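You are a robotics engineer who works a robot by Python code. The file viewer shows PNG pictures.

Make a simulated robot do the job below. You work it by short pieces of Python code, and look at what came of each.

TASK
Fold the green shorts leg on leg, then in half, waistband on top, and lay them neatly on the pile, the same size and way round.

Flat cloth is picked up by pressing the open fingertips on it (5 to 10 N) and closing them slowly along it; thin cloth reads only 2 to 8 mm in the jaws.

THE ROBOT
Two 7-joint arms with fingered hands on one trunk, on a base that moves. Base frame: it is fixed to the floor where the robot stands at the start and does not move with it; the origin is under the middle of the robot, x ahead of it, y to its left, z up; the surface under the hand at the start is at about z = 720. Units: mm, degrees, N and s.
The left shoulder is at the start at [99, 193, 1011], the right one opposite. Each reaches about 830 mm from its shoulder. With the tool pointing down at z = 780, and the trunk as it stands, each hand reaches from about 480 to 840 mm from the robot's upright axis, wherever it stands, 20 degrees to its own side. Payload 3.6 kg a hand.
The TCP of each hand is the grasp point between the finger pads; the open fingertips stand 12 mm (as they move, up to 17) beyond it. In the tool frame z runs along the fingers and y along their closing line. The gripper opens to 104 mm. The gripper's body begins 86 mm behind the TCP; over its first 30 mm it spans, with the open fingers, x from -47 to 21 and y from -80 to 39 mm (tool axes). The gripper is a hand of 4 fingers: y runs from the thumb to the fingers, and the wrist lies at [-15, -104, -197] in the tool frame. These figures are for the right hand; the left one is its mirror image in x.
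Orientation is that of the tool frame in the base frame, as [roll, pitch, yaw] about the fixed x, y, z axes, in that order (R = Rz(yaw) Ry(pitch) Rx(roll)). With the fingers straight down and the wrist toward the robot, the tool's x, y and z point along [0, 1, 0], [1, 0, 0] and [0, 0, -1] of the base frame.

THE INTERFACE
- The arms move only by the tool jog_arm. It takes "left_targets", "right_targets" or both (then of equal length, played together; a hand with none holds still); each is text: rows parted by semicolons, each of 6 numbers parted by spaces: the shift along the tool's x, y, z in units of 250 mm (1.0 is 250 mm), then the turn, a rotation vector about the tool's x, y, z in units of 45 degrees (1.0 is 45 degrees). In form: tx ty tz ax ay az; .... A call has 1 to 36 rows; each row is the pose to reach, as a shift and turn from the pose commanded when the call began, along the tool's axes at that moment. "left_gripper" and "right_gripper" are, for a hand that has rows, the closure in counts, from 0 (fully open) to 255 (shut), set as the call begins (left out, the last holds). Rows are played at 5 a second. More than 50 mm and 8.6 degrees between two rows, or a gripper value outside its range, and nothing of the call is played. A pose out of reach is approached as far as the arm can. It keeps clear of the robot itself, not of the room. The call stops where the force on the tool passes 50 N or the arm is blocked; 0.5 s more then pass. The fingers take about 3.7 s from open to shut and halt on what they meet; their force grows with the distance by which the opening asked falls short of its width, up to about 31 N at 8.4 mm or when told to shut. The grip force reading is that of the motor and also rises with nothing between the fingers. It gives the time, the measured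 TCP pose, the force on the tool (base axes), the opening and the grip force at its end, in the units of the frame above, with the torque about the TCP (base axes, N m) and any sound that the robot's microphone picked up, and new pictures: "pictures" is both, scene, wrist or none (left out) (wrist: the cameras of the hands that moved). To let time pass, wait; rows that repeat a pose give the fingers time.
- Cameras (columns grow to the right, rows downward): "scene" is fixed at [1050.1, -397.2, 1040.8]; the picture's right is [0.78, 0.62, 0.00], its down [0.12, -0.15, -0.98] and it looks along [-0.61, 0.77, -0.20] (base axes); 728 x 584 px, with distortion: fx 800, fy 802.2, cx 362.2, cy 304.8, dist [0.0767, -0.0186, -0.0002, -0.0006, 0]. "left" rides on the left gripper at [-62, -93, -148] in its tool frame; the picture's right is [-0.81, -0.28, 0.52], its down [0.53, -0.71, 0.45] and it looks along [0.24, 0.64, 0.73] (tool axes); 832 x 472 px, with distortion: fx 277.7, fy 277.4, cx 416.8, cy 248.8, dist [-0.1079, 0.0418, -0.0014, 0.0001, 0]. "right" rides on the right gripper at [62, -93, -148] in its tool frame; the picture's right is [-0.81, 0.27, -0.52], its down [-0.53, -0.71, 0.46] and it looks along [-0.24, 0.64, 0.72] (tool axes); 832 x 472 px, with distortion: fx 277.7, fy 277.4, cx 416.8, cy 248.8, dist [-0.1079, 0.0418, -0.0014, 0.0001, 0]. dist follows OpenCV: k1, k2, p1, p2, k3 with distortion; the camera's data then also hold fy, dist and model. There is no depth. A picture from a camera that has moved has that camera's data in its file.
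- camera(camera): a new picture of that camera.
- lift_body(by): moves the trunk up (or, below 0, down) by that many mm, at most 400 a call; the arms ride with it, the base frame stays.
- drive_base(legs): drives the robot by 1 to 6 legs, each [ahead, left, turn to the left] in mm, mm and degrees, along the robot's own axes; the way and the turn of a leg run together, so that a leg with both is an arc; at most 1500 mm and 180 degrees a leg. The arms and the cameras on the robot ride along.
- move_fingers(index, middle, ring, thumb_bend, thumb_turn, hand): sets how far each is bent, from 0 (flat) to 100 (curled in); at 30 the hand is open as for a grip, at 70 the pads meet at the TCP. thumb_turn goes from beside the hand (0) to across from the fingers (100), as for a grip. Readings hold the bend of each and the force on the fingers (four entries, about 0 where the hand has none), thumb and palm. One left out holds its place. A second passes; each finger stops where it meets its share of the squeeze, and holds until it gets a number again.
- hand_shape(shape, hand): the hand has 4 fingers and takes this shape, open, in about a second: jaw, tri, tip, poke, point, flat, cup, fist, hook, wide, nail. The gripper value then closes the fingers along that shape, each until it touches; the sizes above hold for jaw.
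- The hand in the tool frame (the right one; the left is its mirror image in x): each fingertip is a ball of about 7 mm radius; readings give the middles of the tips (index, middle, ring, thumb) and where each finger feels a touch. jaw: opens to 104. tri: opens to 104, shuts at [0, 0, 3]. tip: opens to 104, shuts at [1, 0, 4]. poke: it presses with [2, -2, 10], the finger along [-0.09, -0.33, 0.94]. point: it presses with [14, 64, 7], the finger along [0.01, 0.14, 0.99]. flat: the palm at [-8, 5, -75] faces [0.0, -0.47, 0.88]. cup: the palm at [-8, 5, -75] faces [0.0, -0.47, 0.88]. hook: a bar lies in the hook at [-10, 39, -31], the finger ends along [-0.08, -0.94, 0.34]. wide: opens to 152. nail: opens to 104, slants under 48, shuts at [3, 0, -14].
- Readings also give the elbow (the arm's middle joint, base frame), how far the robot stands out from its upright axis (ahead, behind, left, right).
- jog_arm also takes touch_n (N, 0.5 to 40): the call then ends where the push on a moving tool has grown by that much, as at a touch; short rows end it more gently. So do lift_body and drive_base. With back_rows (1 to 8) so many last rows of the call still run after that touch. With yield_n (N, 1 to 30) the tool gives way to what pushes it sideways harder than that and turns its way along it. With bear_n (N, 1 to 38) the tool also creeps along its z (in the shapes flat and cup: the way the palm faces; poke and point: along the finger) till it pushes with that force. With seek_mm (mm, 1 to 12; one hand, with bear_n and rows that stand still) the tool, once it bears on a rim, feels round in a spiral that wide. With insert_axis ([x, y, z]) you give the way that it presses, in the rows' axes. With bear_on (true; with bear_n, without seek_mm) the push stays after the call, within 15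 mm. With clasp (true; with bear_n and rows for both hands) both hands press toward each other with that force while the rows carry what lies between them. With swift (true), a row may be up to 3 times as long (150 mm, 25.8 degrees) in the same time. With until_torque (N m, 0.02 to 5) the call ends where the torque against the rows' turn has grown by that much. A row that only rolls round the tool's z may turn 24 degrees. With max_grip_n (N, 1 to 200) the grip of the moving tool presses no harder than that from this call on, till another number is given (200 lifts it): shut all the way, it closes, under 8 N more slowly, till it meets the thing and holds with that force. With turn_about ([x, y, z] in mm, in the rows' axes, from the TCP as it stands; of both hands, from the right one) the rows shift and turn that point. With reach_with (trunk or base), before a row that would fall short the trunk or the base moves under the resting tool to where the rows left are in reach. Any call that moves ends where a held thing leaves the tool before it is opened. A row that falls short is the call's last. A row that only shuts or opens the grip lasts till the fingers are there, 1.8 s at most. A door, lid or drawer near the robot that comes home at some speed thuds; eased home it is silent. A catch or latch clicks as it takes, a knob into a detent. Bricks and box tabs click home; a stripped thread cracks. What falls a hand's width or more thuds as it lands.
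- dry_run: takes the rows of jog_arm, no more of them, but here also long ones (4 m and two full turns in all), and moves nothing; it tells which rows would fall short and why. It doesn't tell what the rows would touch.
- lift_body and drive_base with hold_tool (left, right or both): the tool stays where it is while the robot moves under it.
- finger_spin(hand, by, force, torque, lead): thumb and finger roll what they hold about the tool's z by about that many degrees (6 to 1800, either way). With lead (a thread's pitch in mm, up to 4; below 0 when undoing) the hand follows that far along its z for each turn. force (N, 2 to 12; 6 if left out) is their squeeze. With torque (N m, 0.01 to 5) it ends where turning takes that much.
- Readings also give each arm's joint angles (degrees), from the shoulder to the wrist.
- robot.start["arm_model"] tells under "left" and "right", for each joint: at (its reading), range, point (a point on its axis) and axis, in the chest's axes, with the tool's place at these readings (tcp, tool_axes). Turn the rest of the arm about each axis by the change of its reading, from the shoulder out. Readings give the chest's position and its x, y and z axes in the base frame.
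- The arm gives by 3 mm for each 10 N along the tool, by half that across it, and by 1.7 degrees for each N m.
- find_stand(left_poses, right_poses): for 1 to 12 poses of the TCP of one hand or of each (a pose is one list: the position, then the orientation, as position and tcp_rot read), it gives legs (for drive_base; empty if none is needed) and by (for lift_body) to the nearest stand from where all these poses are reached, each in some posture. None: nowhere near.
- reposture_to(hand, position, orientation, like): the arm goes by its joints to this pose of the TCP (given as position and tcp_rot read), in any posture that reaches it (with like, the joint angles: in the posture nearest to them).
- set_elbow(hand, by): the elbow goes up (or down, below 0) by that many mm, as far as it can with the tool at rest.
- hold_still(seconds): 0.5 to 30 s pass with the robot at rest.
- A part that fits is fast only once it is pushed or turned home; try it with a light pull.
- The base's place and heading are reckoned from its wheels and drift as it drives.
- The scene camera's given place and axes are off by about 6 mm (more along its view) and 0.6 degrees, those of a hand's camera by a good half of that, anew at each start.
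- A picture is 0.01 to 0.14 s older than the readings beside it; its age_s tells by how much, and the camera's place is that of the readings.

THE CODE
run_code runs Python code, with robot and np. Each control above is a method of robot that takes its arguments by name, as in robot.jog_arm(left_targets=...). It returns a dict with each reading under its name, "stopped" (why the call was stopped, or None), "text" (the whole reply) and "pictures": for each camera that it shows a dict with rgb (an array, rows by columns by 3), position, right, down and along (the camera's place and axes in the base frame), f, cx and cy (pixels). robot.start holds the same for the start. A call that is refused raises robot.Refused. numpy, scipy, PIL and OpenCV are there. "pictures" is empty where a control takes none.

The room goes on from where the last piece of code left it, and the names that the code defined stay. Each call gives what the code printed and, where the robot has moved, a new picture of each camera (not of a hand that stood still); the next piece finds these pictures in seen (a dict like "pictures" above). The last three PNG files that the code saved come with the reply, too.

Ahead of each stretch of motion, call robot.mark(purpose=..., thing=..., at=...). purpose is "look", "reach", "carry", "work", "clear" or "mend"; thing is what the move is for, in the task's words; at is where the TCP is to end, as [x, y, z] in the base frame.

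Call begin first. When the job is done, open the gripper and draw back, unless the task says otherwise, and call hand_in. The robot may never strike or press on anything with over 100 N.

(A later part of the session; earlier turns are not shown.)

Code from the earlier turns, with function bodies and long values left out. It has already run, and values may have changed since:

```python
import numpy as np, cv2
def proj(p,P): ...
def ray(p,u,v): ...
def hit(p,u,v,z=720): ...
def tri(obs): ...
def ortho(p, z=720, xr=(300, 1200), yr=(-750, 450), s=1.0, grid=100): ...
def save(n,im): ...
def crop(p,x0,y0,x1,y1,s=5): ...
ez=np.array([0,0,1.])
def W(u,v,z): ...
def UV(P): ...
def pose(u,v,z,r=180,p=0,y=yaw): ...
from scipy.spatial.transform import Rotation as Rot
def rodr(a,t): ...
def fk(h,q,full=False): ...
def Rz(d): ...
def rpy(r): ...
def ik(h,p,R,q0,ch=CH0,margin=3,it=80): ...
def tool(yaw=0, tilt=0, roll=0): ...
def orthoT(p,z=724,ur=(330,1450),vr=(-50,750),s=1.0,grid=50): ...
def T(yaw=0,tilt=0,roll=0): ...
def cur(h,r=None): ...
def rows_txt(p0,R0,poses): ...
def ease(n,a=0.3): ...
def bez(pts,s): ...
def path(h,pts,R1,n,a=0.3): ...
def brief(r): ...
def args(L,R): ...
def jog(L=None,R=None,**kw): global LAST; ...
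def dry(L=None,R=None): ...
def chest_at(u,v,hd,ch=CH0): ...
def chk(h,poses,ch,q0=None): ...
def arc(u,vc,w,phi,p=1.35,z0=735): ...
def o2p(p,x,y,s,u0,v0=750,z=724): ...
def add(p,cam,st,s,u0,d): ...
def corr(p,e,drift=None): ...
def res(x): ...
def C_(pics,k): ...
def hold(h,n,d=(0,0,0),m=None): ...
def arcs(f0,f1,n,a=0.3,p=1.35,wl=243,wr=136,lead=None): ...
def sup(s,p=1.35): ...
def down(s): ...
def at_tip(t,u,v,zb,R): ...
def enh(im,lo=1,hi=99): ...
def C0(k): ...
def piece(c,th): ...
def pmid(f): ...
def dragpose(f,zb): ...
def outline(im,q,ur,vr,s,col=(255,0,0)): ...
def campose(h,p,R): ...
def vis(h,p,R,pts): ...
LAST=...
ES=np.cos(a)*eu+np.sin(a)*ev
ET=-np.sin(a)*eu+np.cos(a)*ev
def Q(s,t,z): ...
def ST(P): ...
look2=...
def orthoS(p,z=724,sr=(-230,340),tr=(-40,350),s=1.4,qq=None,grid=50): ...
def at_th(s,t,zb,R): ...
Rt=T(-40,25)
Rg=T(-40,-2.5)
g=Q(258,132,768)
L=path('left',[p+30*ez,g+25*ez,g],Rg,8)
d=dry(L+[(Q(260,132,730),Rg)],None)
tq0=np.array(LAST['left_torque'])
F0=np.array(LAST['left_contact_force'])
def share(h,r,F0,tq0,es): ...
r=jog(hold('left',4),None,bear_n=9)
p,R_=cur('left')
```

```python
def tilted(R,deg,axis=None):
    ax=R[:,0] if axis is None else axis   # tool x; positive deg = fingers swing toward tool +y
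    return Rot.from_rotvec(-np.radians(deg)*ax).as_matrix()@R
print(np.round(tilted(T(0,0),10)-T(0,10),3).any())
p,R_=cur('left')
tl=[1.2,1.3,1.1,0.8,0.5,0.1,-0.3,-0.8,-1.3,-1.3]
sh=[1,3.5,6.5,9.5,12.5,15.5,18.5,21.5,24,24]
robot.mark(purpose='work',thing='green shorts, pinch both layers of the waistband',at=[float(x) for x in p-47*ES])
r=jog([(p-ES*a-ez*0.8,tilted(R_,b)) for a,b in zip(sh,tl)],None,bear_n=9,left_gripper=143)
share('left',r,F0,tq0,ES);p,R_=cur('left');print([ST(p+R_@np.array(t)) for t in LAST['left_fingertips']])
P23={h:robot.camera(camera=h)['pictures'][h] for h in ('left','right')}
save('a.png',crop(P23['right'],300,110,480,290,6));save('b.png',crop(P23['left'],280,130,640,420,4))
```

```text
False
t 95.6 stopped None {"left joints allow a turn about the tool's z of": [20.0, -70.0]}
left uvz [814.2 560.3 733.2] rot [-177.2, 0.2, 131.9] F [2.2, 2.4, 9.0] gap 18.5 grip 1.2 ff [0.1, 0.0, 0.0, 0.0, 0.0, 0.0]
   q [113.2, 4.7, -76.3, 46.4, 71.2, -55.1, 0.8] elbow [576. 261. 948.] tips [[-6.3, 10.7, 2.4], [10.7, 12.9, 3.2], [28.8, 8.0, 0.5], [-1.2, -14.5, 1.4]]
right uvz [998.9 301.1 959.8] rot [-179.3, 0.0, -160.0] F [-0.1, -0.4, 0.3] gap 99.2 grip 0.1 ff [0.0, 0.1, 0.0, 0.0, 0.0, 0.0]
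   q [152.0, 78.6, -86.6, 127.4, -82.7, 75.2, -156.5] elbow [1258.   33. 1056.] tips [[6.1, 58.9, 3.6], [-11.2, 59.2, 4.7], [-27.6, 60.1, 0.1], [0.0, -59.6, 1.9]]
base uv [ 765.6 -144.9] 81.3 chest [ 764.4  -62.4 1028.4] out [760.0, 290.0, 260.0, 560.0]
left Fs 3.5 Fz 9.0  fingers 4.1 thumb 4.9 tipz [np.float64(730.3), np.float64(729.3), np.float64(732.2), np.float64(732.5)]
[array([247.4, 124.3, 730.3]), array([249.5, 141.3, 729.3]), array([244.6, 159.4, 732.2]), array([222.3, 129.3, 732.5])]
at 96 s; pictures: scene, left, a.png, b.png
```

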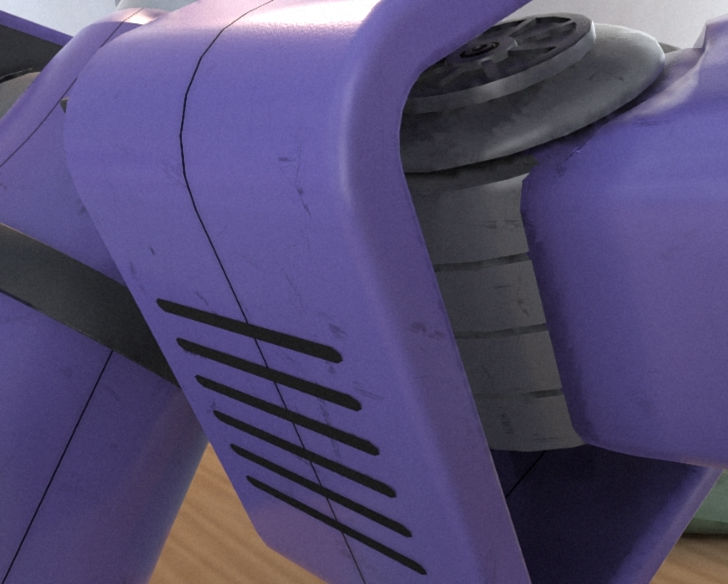

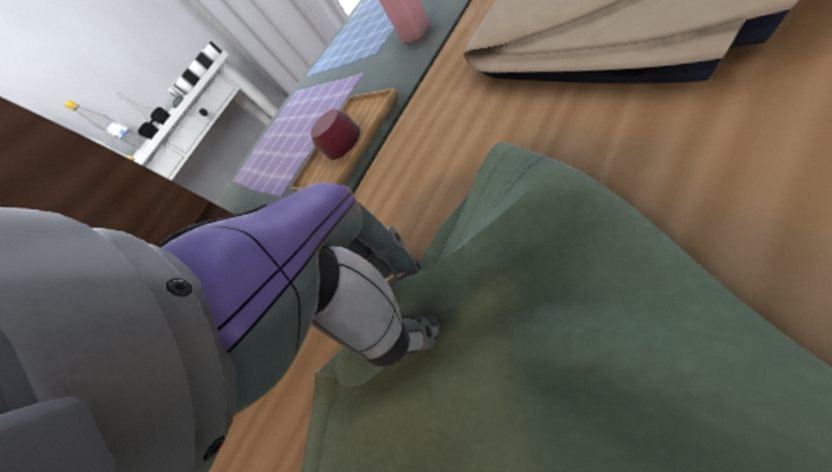

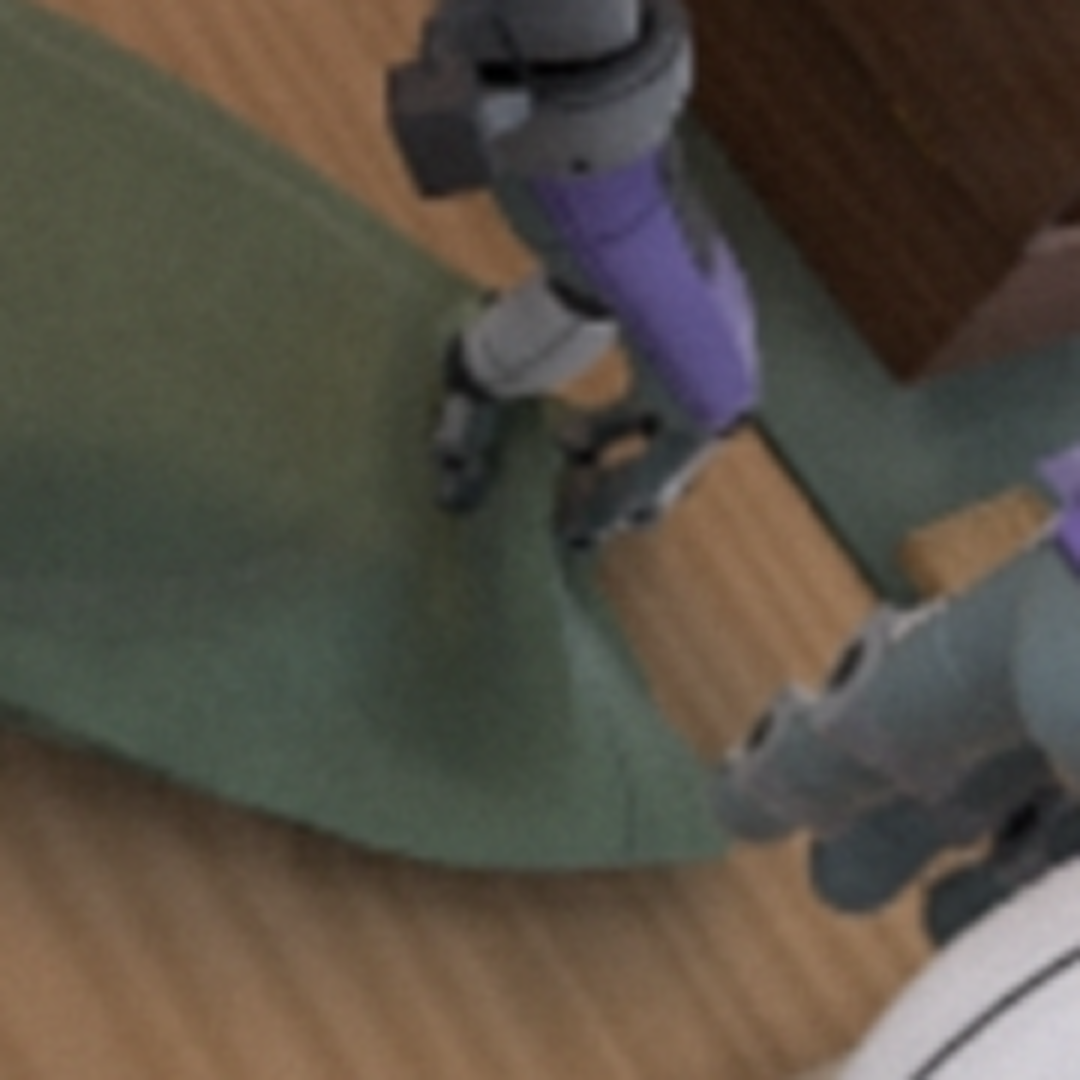

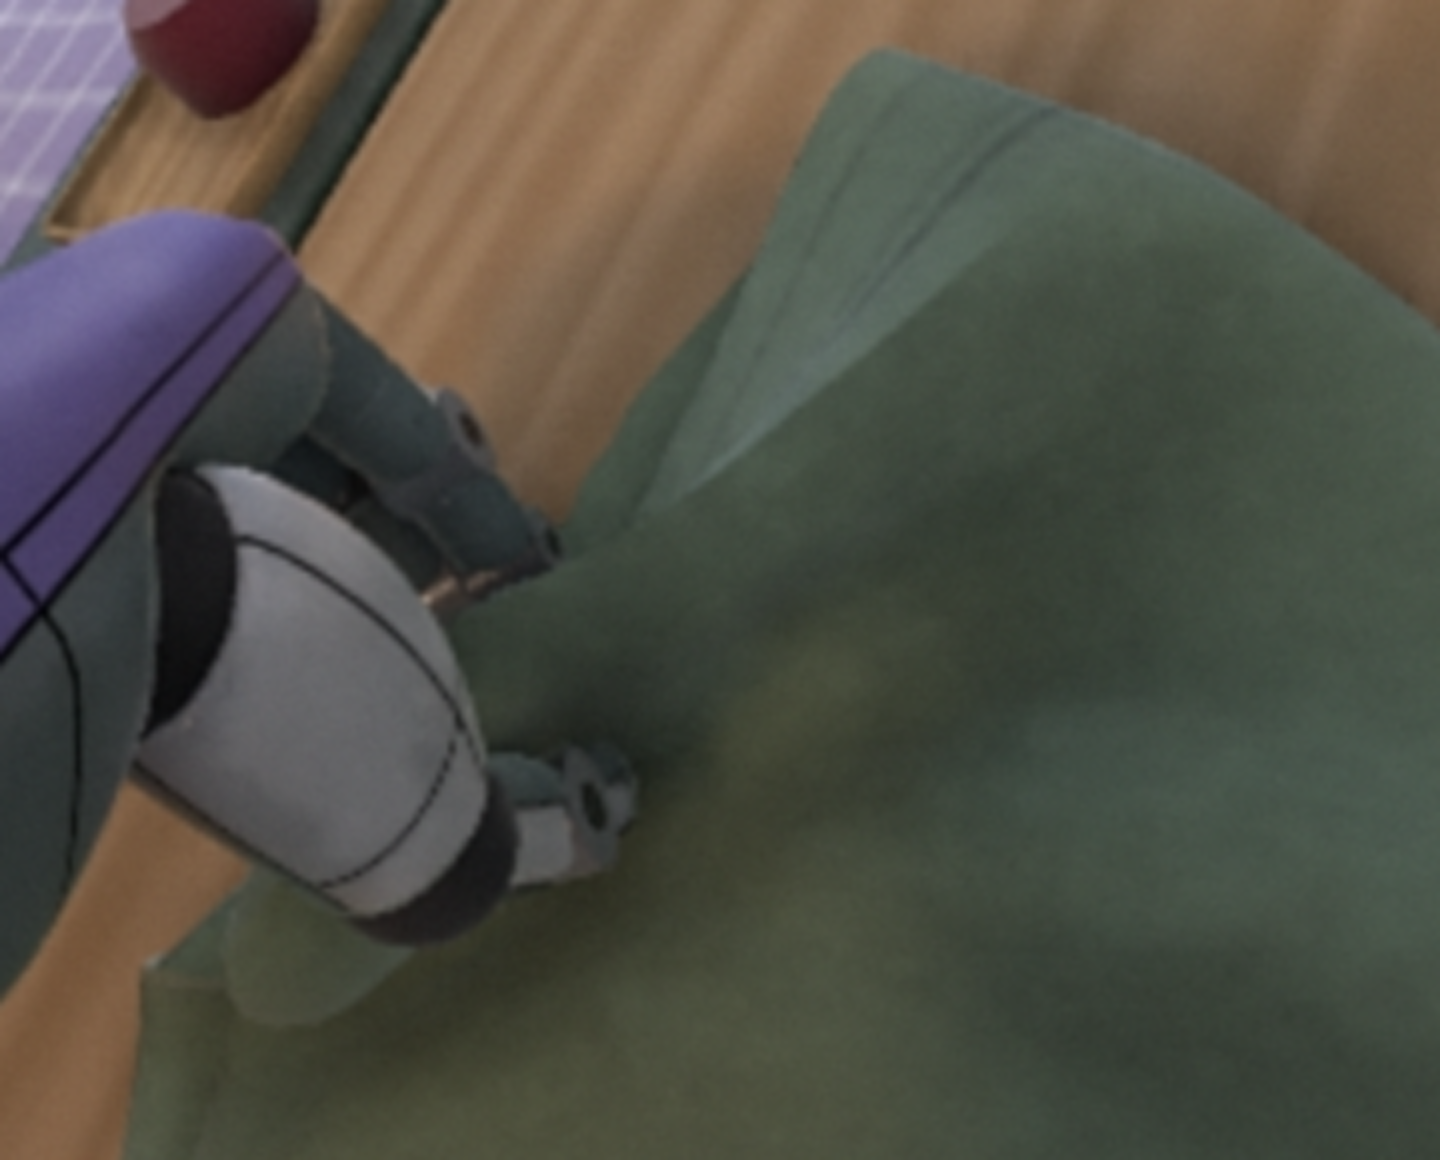

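```python
p,R_=cur('left')
r=jog([(p-ES*a,tilted(R_,b)) for a,b in zip((1,2,3,3,3,3),(-0.5,-1,-1,-1,-1,-1))],None,bear_n=8,left_gripper=255)
p,R_=cur('left');print(ST(p))
L=path('left',[p+25*ez,p+48*ez-12*ES],R_,5)
robot.mark(purpose='work',thing='green shorts, fold in half',at=[float(x) for x in L[-1][0]])
r=jog(L,None)
P24={h:robot.camera(camera=h)['pictures'][h] for h in ('left','right')}
save('a.png',crop(P24['right'],260,80,480,290,5));save('b.png',crop(P24['left'],280,130,640,420,4))
```

```text
t 97.4 stopped None {'left_mean force': [0.33, 1.86, 8.75], 'right_mean force': [-0.09, -0.35, 0.2], "left joints allow a turn about the tool's z of": [20.0, -70.0]}
left uvz [810.7 558.5 734.5] rot [-176.3, 0.3, 131.9] F [0.4, 1.8, 9.5] gap 0.8 grip 31.3 ff [0.1, 0.0, 0.0, 0.0, 0.0, 0.1]
   q [113.5, 4.9, -76.3, 46.5, 71.4, -56.2, 0.8] elbow [575. 261. 949.] tips [[-6.1, 8.3, 4.7], [12.9, 5.7, 3.3], [28.2, 1.4, 1.5], [-1.4, -10.1, 1.9]]
right uvz [998.8 301.  959.9] rot [-179.3, 0.0, -160.0] F [-0.1, -0.3, 0.1] gap 99.2 grip 0.1 ff [0.0, 0.1, 0.1, 0.0, 0.0, 0.0]
   q [152.0, 78.5, -86.6, 127.4, -82.7, 75.2, -156.5] elbow [1258.   33. 1056.] tips [[6.1, 58.9, 3.6], [-11.2, 59.2, 4.7], [-27.6, 60.1, 0.1], [0.0, -59.6, 1.9]]
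base uv [ 765.5 -144.9] 81.3 chest [ 764.2  -62.4 1028.4] out [760.0, 290.0, 260.0, 560.0]
[233.2 132.1 734.5]
t 98.8 stopped None {"left joints allow a turn about the tool's z of": [30.0, -80.0]}
left uvz [802.1 548.5 776.1] rot [-175.9, 0.1, 131.9] F [0.2, -0.1, -0.8] gap 0.0 grip 31.1 ff [0.0, 0.0, 0.0, 0.0, 0.0, 0.0]
   q [116.3, 9.1, -74.9, 55.2, 70.9, -61.9, 5.2] elbow [551. 263. 965.] tips [[-6.1, 8.3, 4.7], [9.5, 3.7, 4.3], [27.6, 0.0, 0.5], [-2.9, -10.1, 2.1]]
right uvz [998.9 301.6 959.7] rot [-179.3, 0.0, -160.0] F [-0.3, -0.3, 0.2] gap 99.2 grip 0.0 ff [0.0, 0.0, 0.0, 0.1, 0.0, 0.0]
   q [152.0, 78.5, -86.6, 127.4, -82.7, 75.2, -156.5] elbow [1258.   33. 1056.] tips [[6.1, 58.9, 3.6], [-11.2, 59.2, 4.7], [-27.6, 60.1, 0.1], [0.0, -59.6, 1.9]]
base uv [ 765.5 -144.9] 81.3 chest [ 764.2  -61.8 1028.3] out [750.0, 290.0, 290.0, 560.0]
at 99 s; pictures: scene, left, a.png, b.png
```

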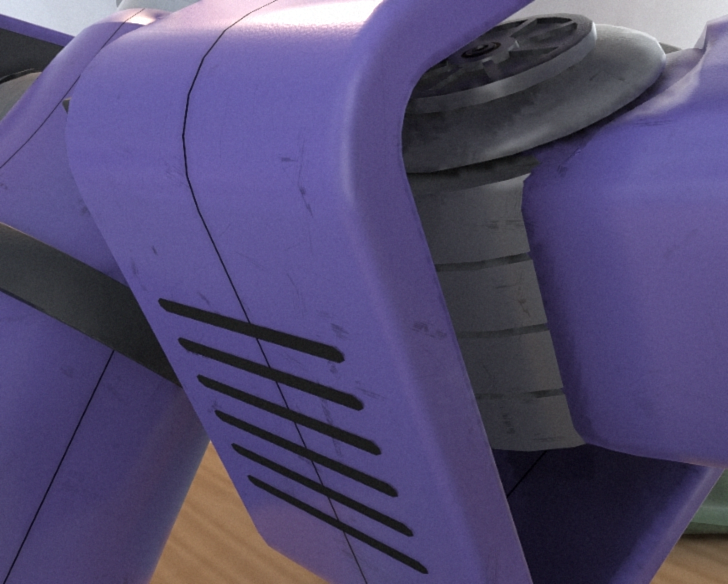

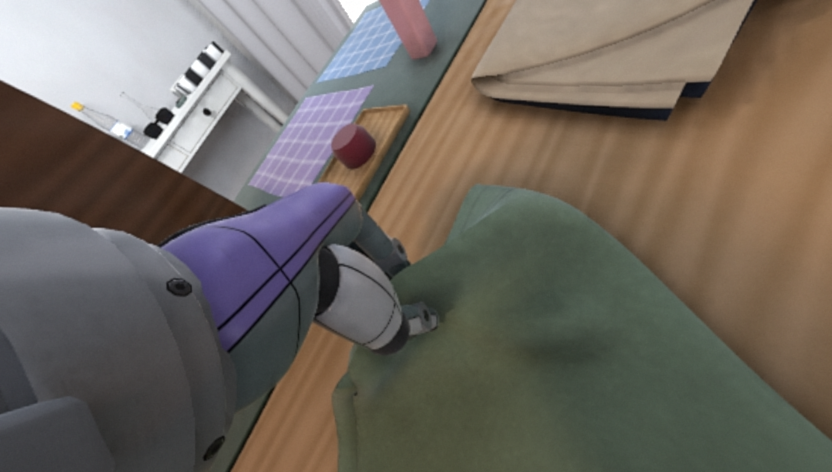

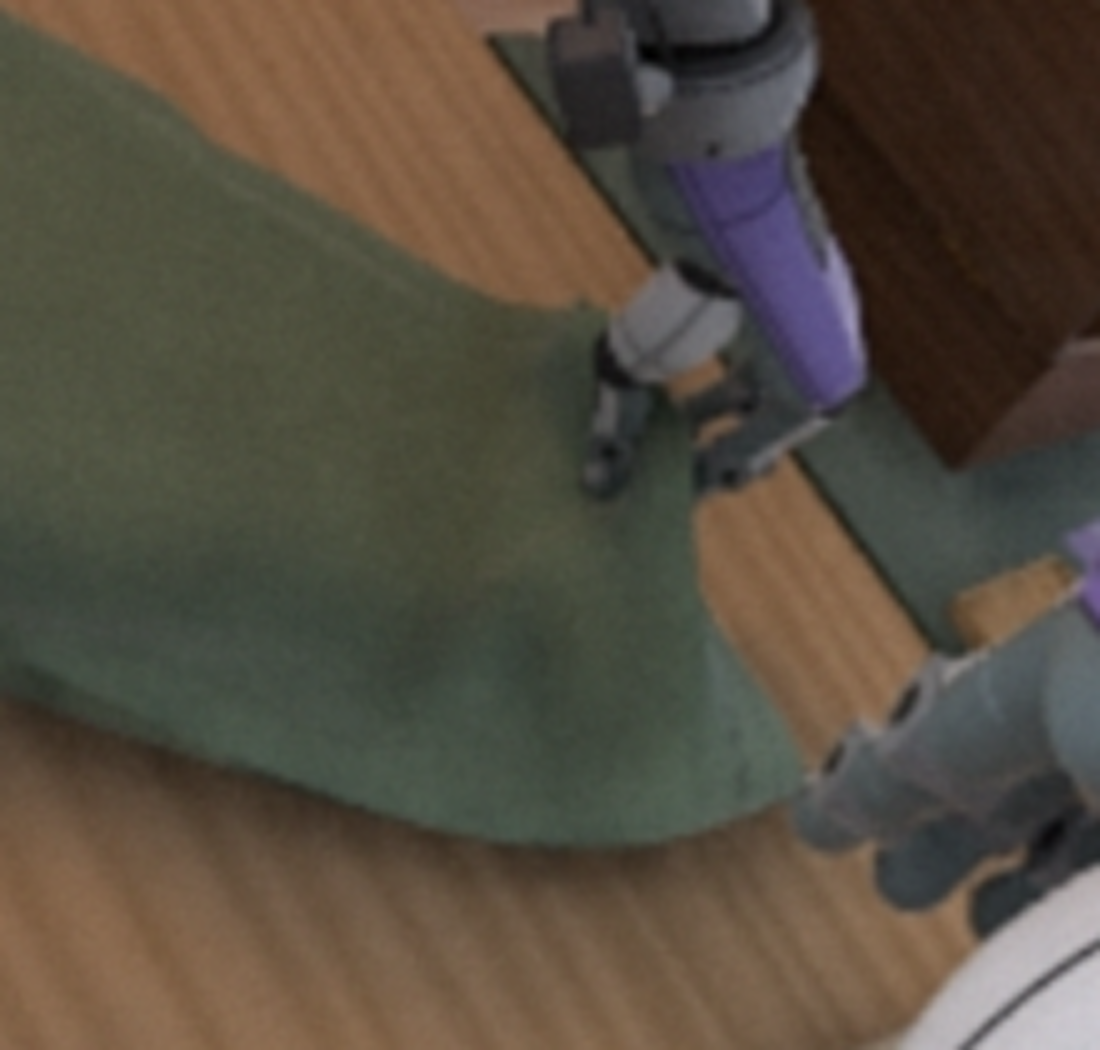

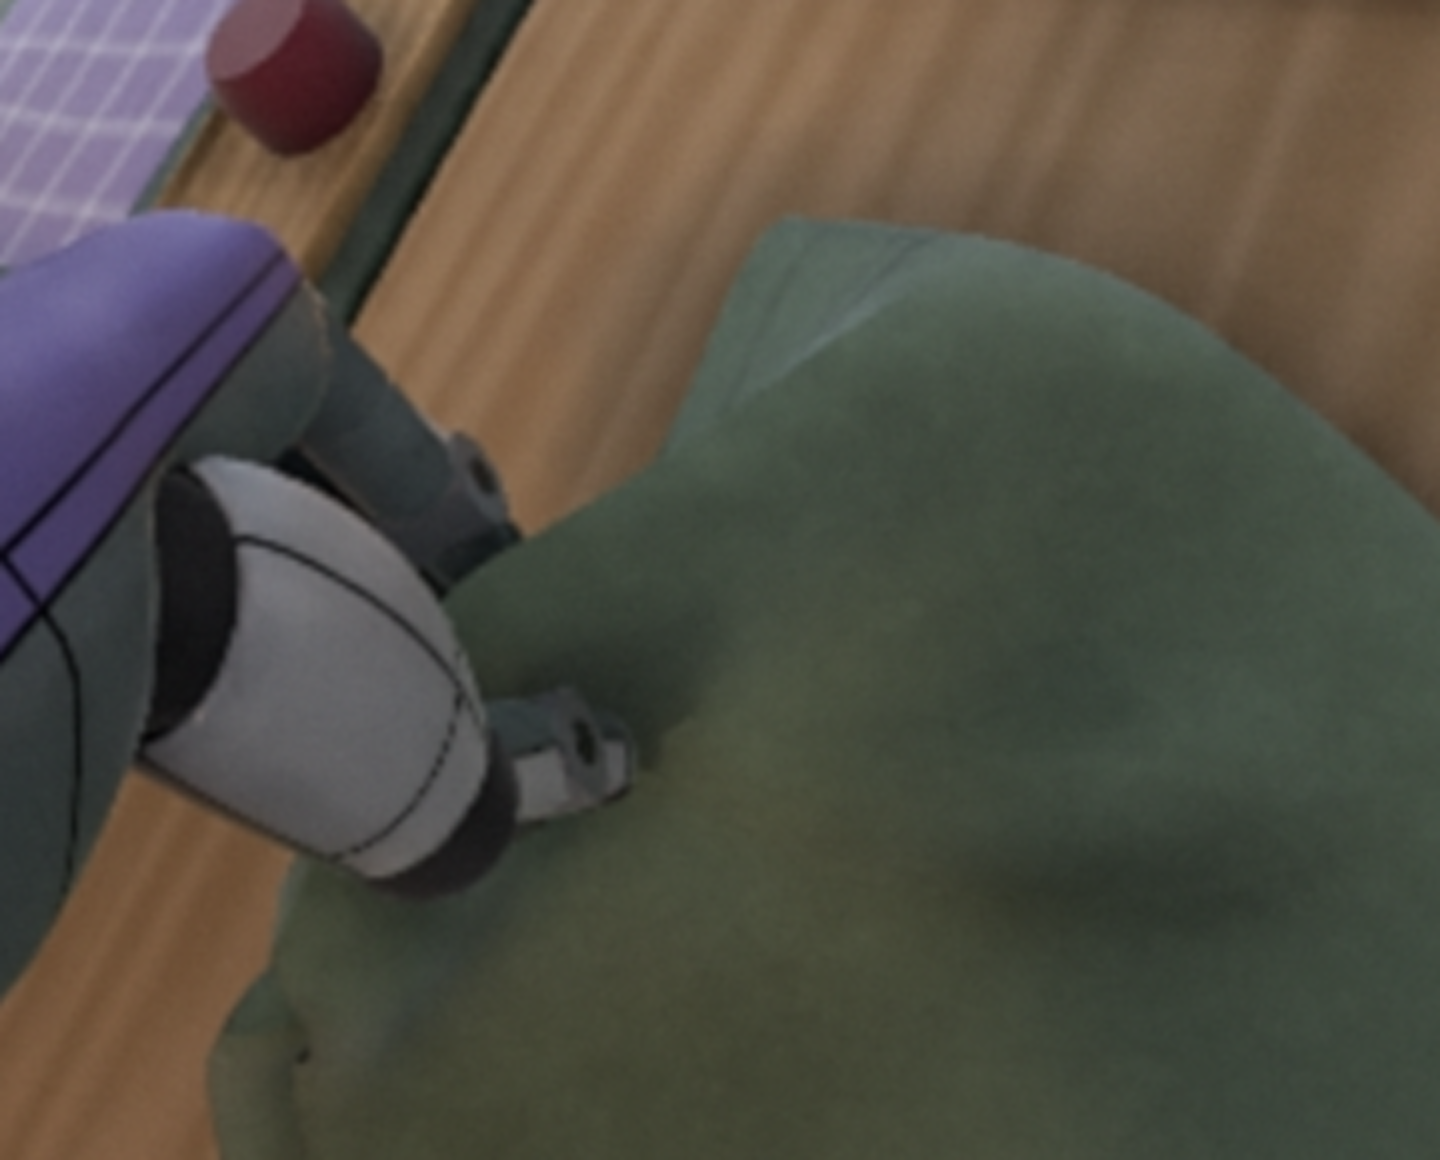

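```python
print(ST(cur('left')[0]))
L=path('left',[Q(190,130,835),Q(125,128,878)],T(-40,0),8)
robot.mark(purpose='work',thing='green shorts, fold in half',at=[float(x) for x in L[-1][0]])
r=jog(L,None)
P25={h:robot.camera(camera=h)['pictures'][h] for h in ('left','right')}
save('a.png',crop(P25['right'],30,0,500,300,3))
save('c.png',np.vstack([orthoS(C_(P,'right'),s=1.6) for P in (P24,P25)]))
```

```text
[219.9 132.2 776.1]
t 100.8 stopped None {"left joints allow a turn about the tool's z of": [80.0, -140.0]}
left uvz [743.9 473.4 878.8] rot [-179.7, 0.2, 131.3] F [0.1, -0.1, -1.8] gap 0.0 grip 30.9 ff [0.0, 0.1, 0.1, 0.0, 0.0, 0.0]
   q [121.5, 30.0, -70.8, 90.8, 73.4, -71.6, 19.6] elbow [441. 239. 998.] tips [[-6.1, 8.3, 4.7], [9.7, 4.6, 4.4], [27.6, 0.0, 0.5], [-2.9, -10.1, 2.1]]
right uvz [999.  301.6 959.6] rot [-179.3, 0.0, -160.0] F [-0.1, -0.2, 0.3] gap 99.2 grip 0.0 ff [0.0, 0.0, 0.1, 0.0, 0.0, 0.0]
   q [152.1, 78.5, -86.5, 127.4, -82.6, 75.3, -156.5] elbow [1258.   33. 1055.] tips [[6.1, 58.9, 3.6], [-11.2, 59.2, 4.7], [-27.6, 60.1, 0.1], [0.0, -59.6, 1.9]]
base uv [ 765.6 -144.9] 81.3 chest [ 764.3  -61.6 1027.7] out [670.0, 290.0, 400.0, 560.0]
at 101 s; pictures: scene, left, a.png, c.png
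```

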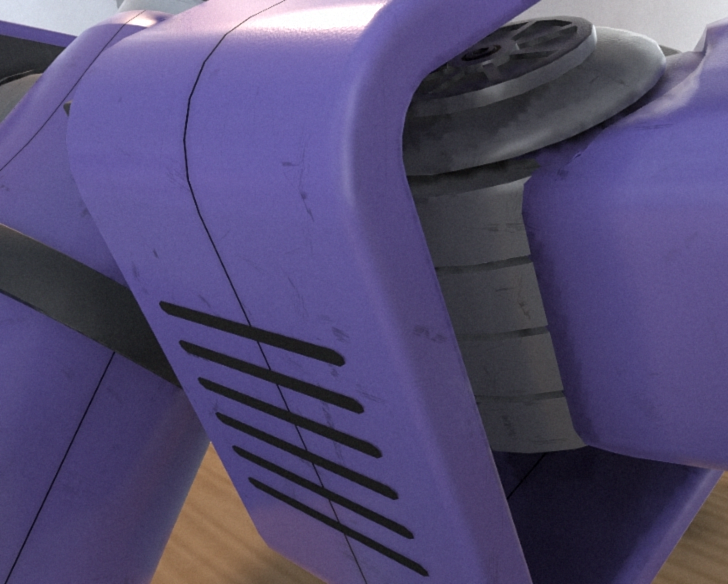

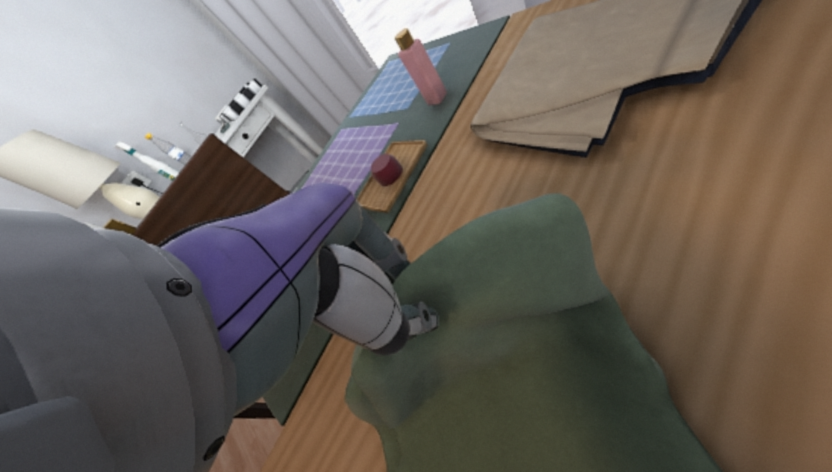

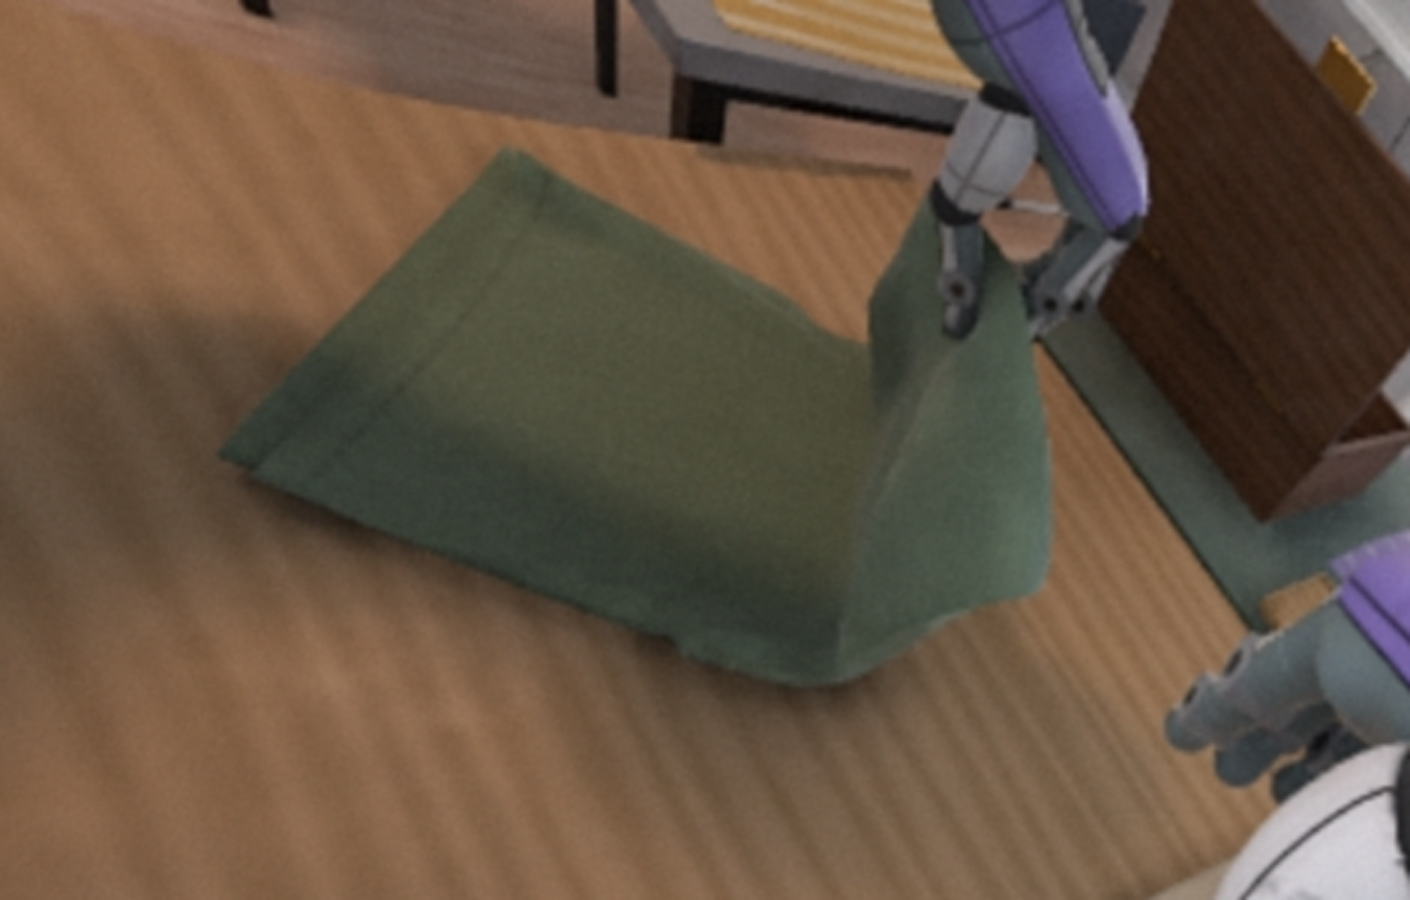

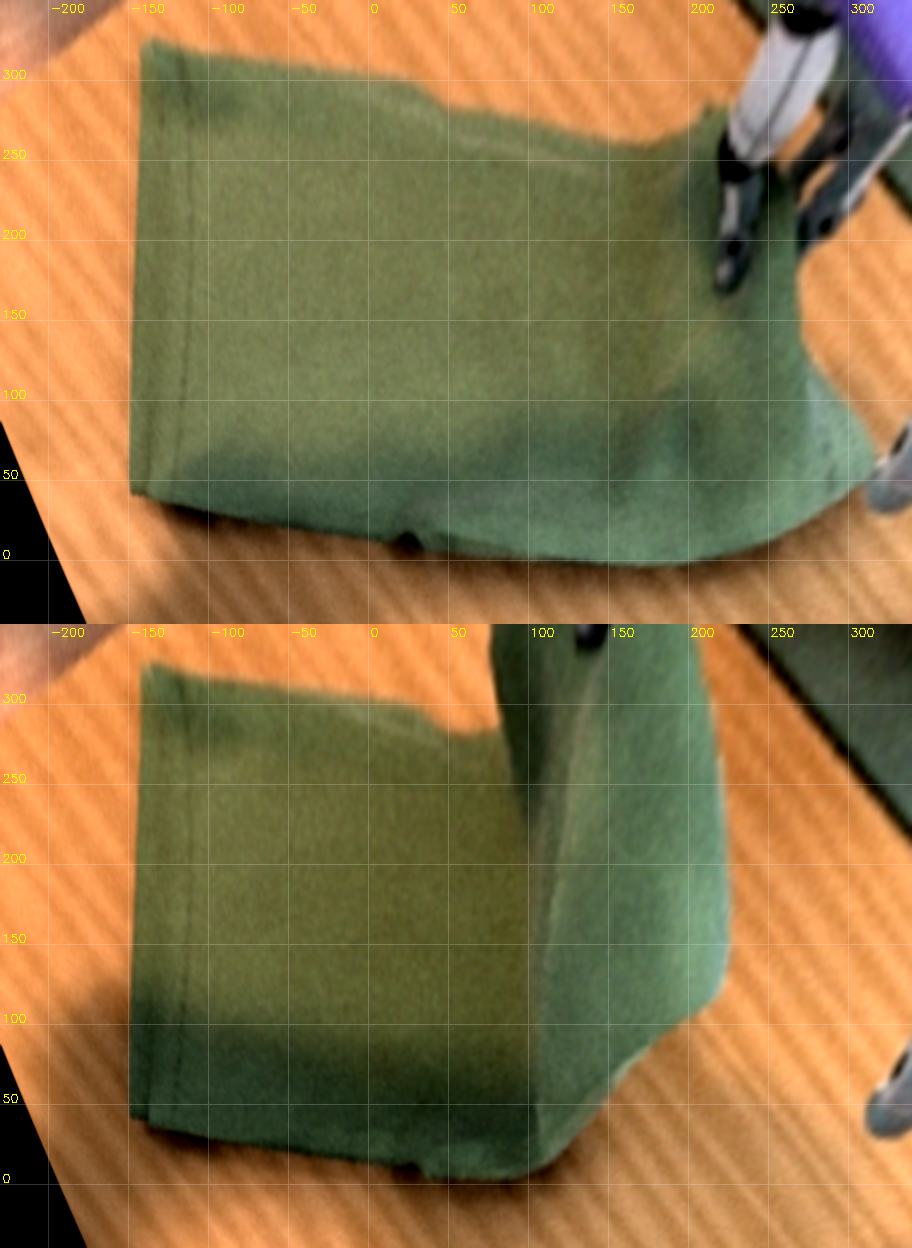

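```python
def leg_for(dvec,turn=0):
    hd=LAST['robot x, y, heading'][2];b=Rz(-hd)@np.asarray(dvec);return [float(b[0]),float(b[1]),float(turn)]
lg=leg_for(Q(-138,0,0)-Q(0,0,0));print(lg)
robot.mark(purpose='work',thing='green shorts, fold in half',at=[float(x) for x in Q(-13,128,878)])
r=robot.drive_base(legs=[lg]);LAST=r;brief(r);print(ST(cur('left')[0]))
P26={h:robot.camera(camera=h)['pictures'][h] for h in ('left','right')}
save('a.png',crop(P26['right'],100,0,600,330,3))
save('c.png',np.vstack([orthoS(C_(P26,h),s=1.6,sr=(-300,270)) for h in ('right','left')]))
```

```text
[-106.1771385964715, 88.14995881715245, 0.0]
t 102.9 stopped None {}
left uvz [656.1 368.  878.6] rot [-179.6, 0.2, 131.3] F [0.0, -0.3, -1.2] gap 0.0 grip 31.4 ff [0.0, 0.0, 0.0, 0.0, 0.0, 0.0]
   q [121.5, 30.0, -70.8, 90.7, 73.4, -71.7, 19.5] elbow [353. 134. 998.] tips [[-6.1, 8.3, 4.7], [9.7, 4.6, 4.4], [27.6, 0.0, 0.5], [-2.9, -10.1, 2.1]]
right uvz [911.  195.9 959.8] rot [-179.3, 0.0, -160.0] F [0.0, -0.5, -0.1] gap 99.2 grip 0.1 ff [0.0, 0.1, 0.0, 0.0, 0.0, 0.1]
   q [152.1, 78.5, -86.5, 127.4, -82.6, 75.3, -156.5] elbow [1169.  -73. 1056.] tips [[6.1, 58.9, 3.6], [-11.2, 59.2, 4.7], [-27.6, 60.1, 0.1], [0.0, -59.6, 1.9]]
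base uv [ 675.5 -248.6] 81.4 chest [ 676.4 -167.4 1027.7] out [670.0, 290.0, 400.0, 560.0]
[-12.2 128.1 878.6]
at 103 s; pictures: scene, right, left, a.png, c.png
```

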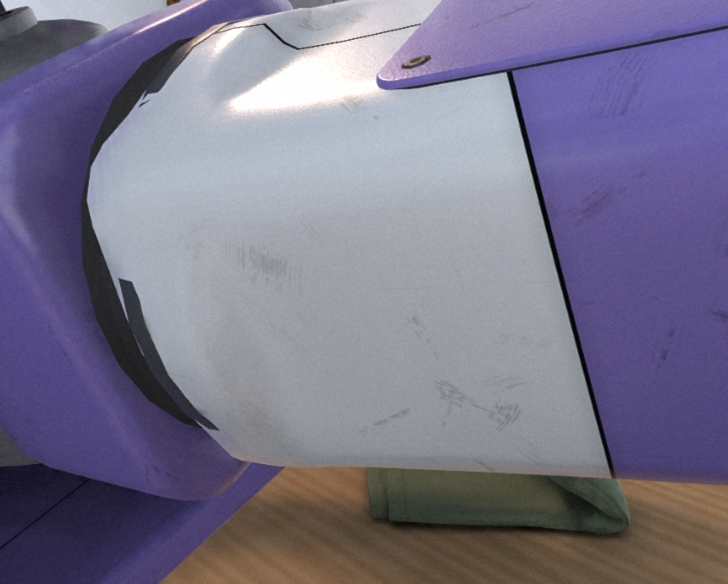

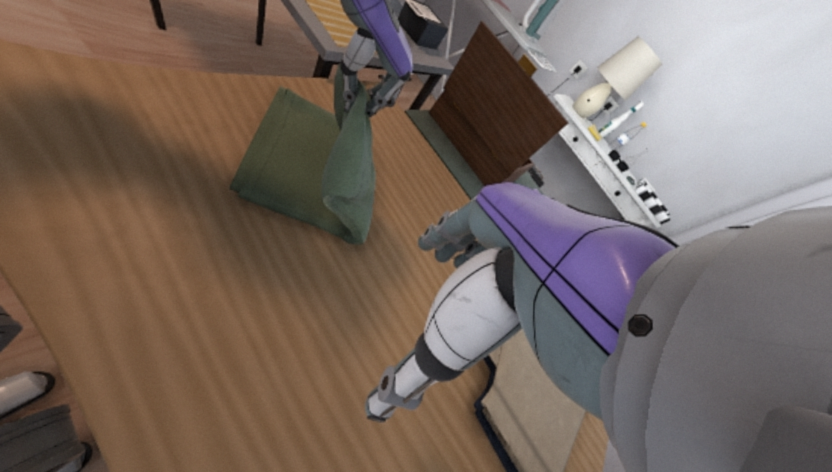

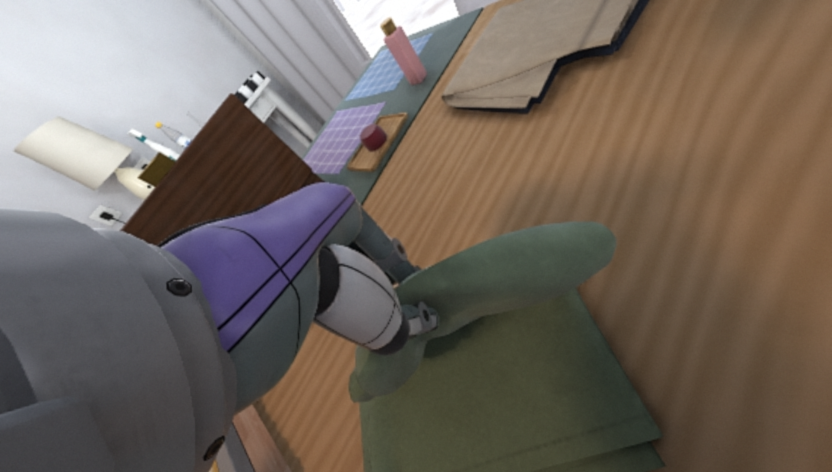

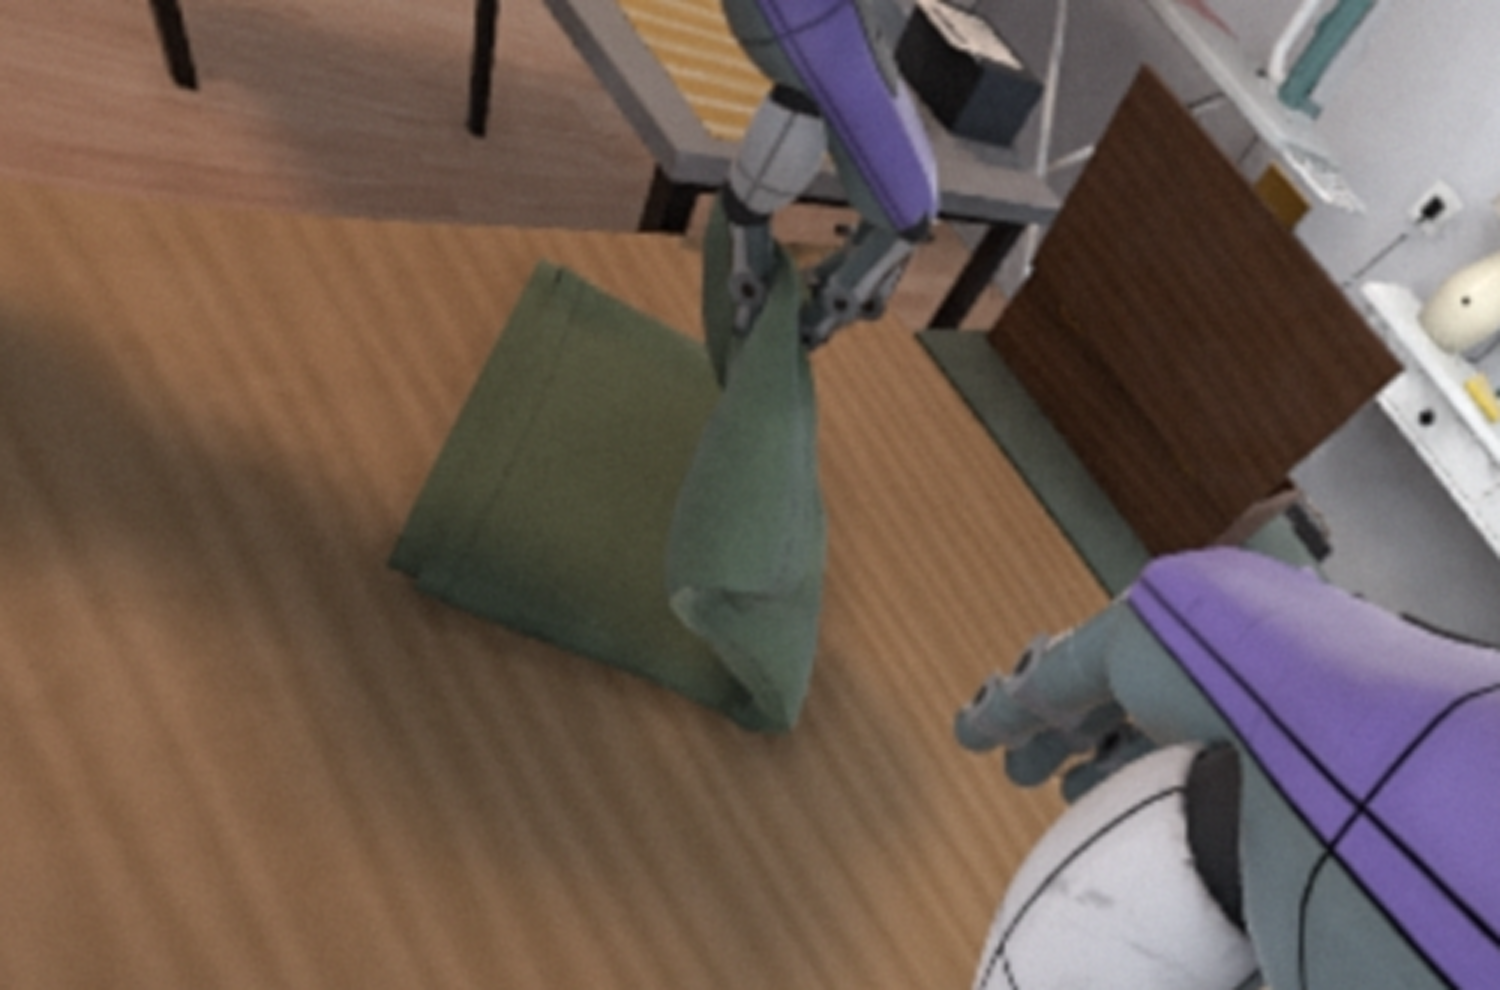

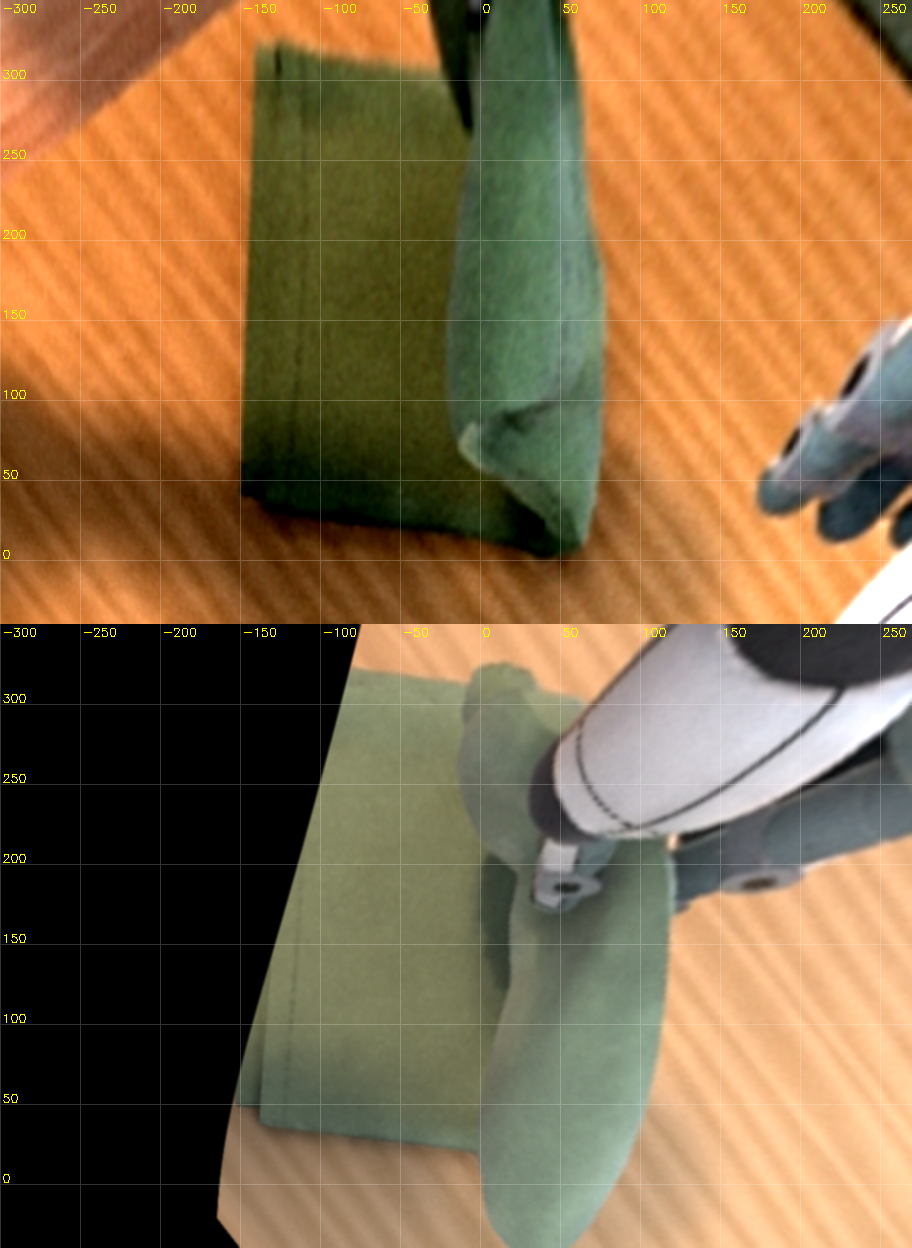

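```python
save('a.png',enh(crop(P26['right'],290,70,420,260,6)))
save('b.png',enh(crop(P26['left'],330,190,680,440,4)))
sc=robot.camera(camera='scene')['pictures']['scene'];save('c.png',enh(crop(sc,350,450,660,560,4)))
X,e=tri([(C_(P26,'left'),612,240),(C_(P26,'right'),325,203)]);print(ST(X),e)
for z in (780,800,820,840): print(z,ST(hit(C_(P26,'right'),325,203,z)),ST(hit(C_(P26,'left'),612,240,z)),ST(hit(C_(P26,'right'),365,198,z)))
```

```text
[-22.5  -6.4 817.3] [np.float64(2.01082061692087), np.float64(2.010820616921115)]
780 [-18.4  22.3 780. ] [ -5.4 -19.1 780. ] [ 41.3  55.8 780. ]
800 [-21.6   6.4 800. ] [-13.4 -12.2 800. ] [ 34.4  37.9 800. ]
820 [-24.9  -9.5 820. ] [-21.4  -5.3 820. ] [ 27.6  20.  820. ]
840 [-28.1 -25.3 840. ] [-29.5   1.7 840. ] [ 20.7   2.  840. ]
at 104 s; pictures: a.png, b.png, c.png
```

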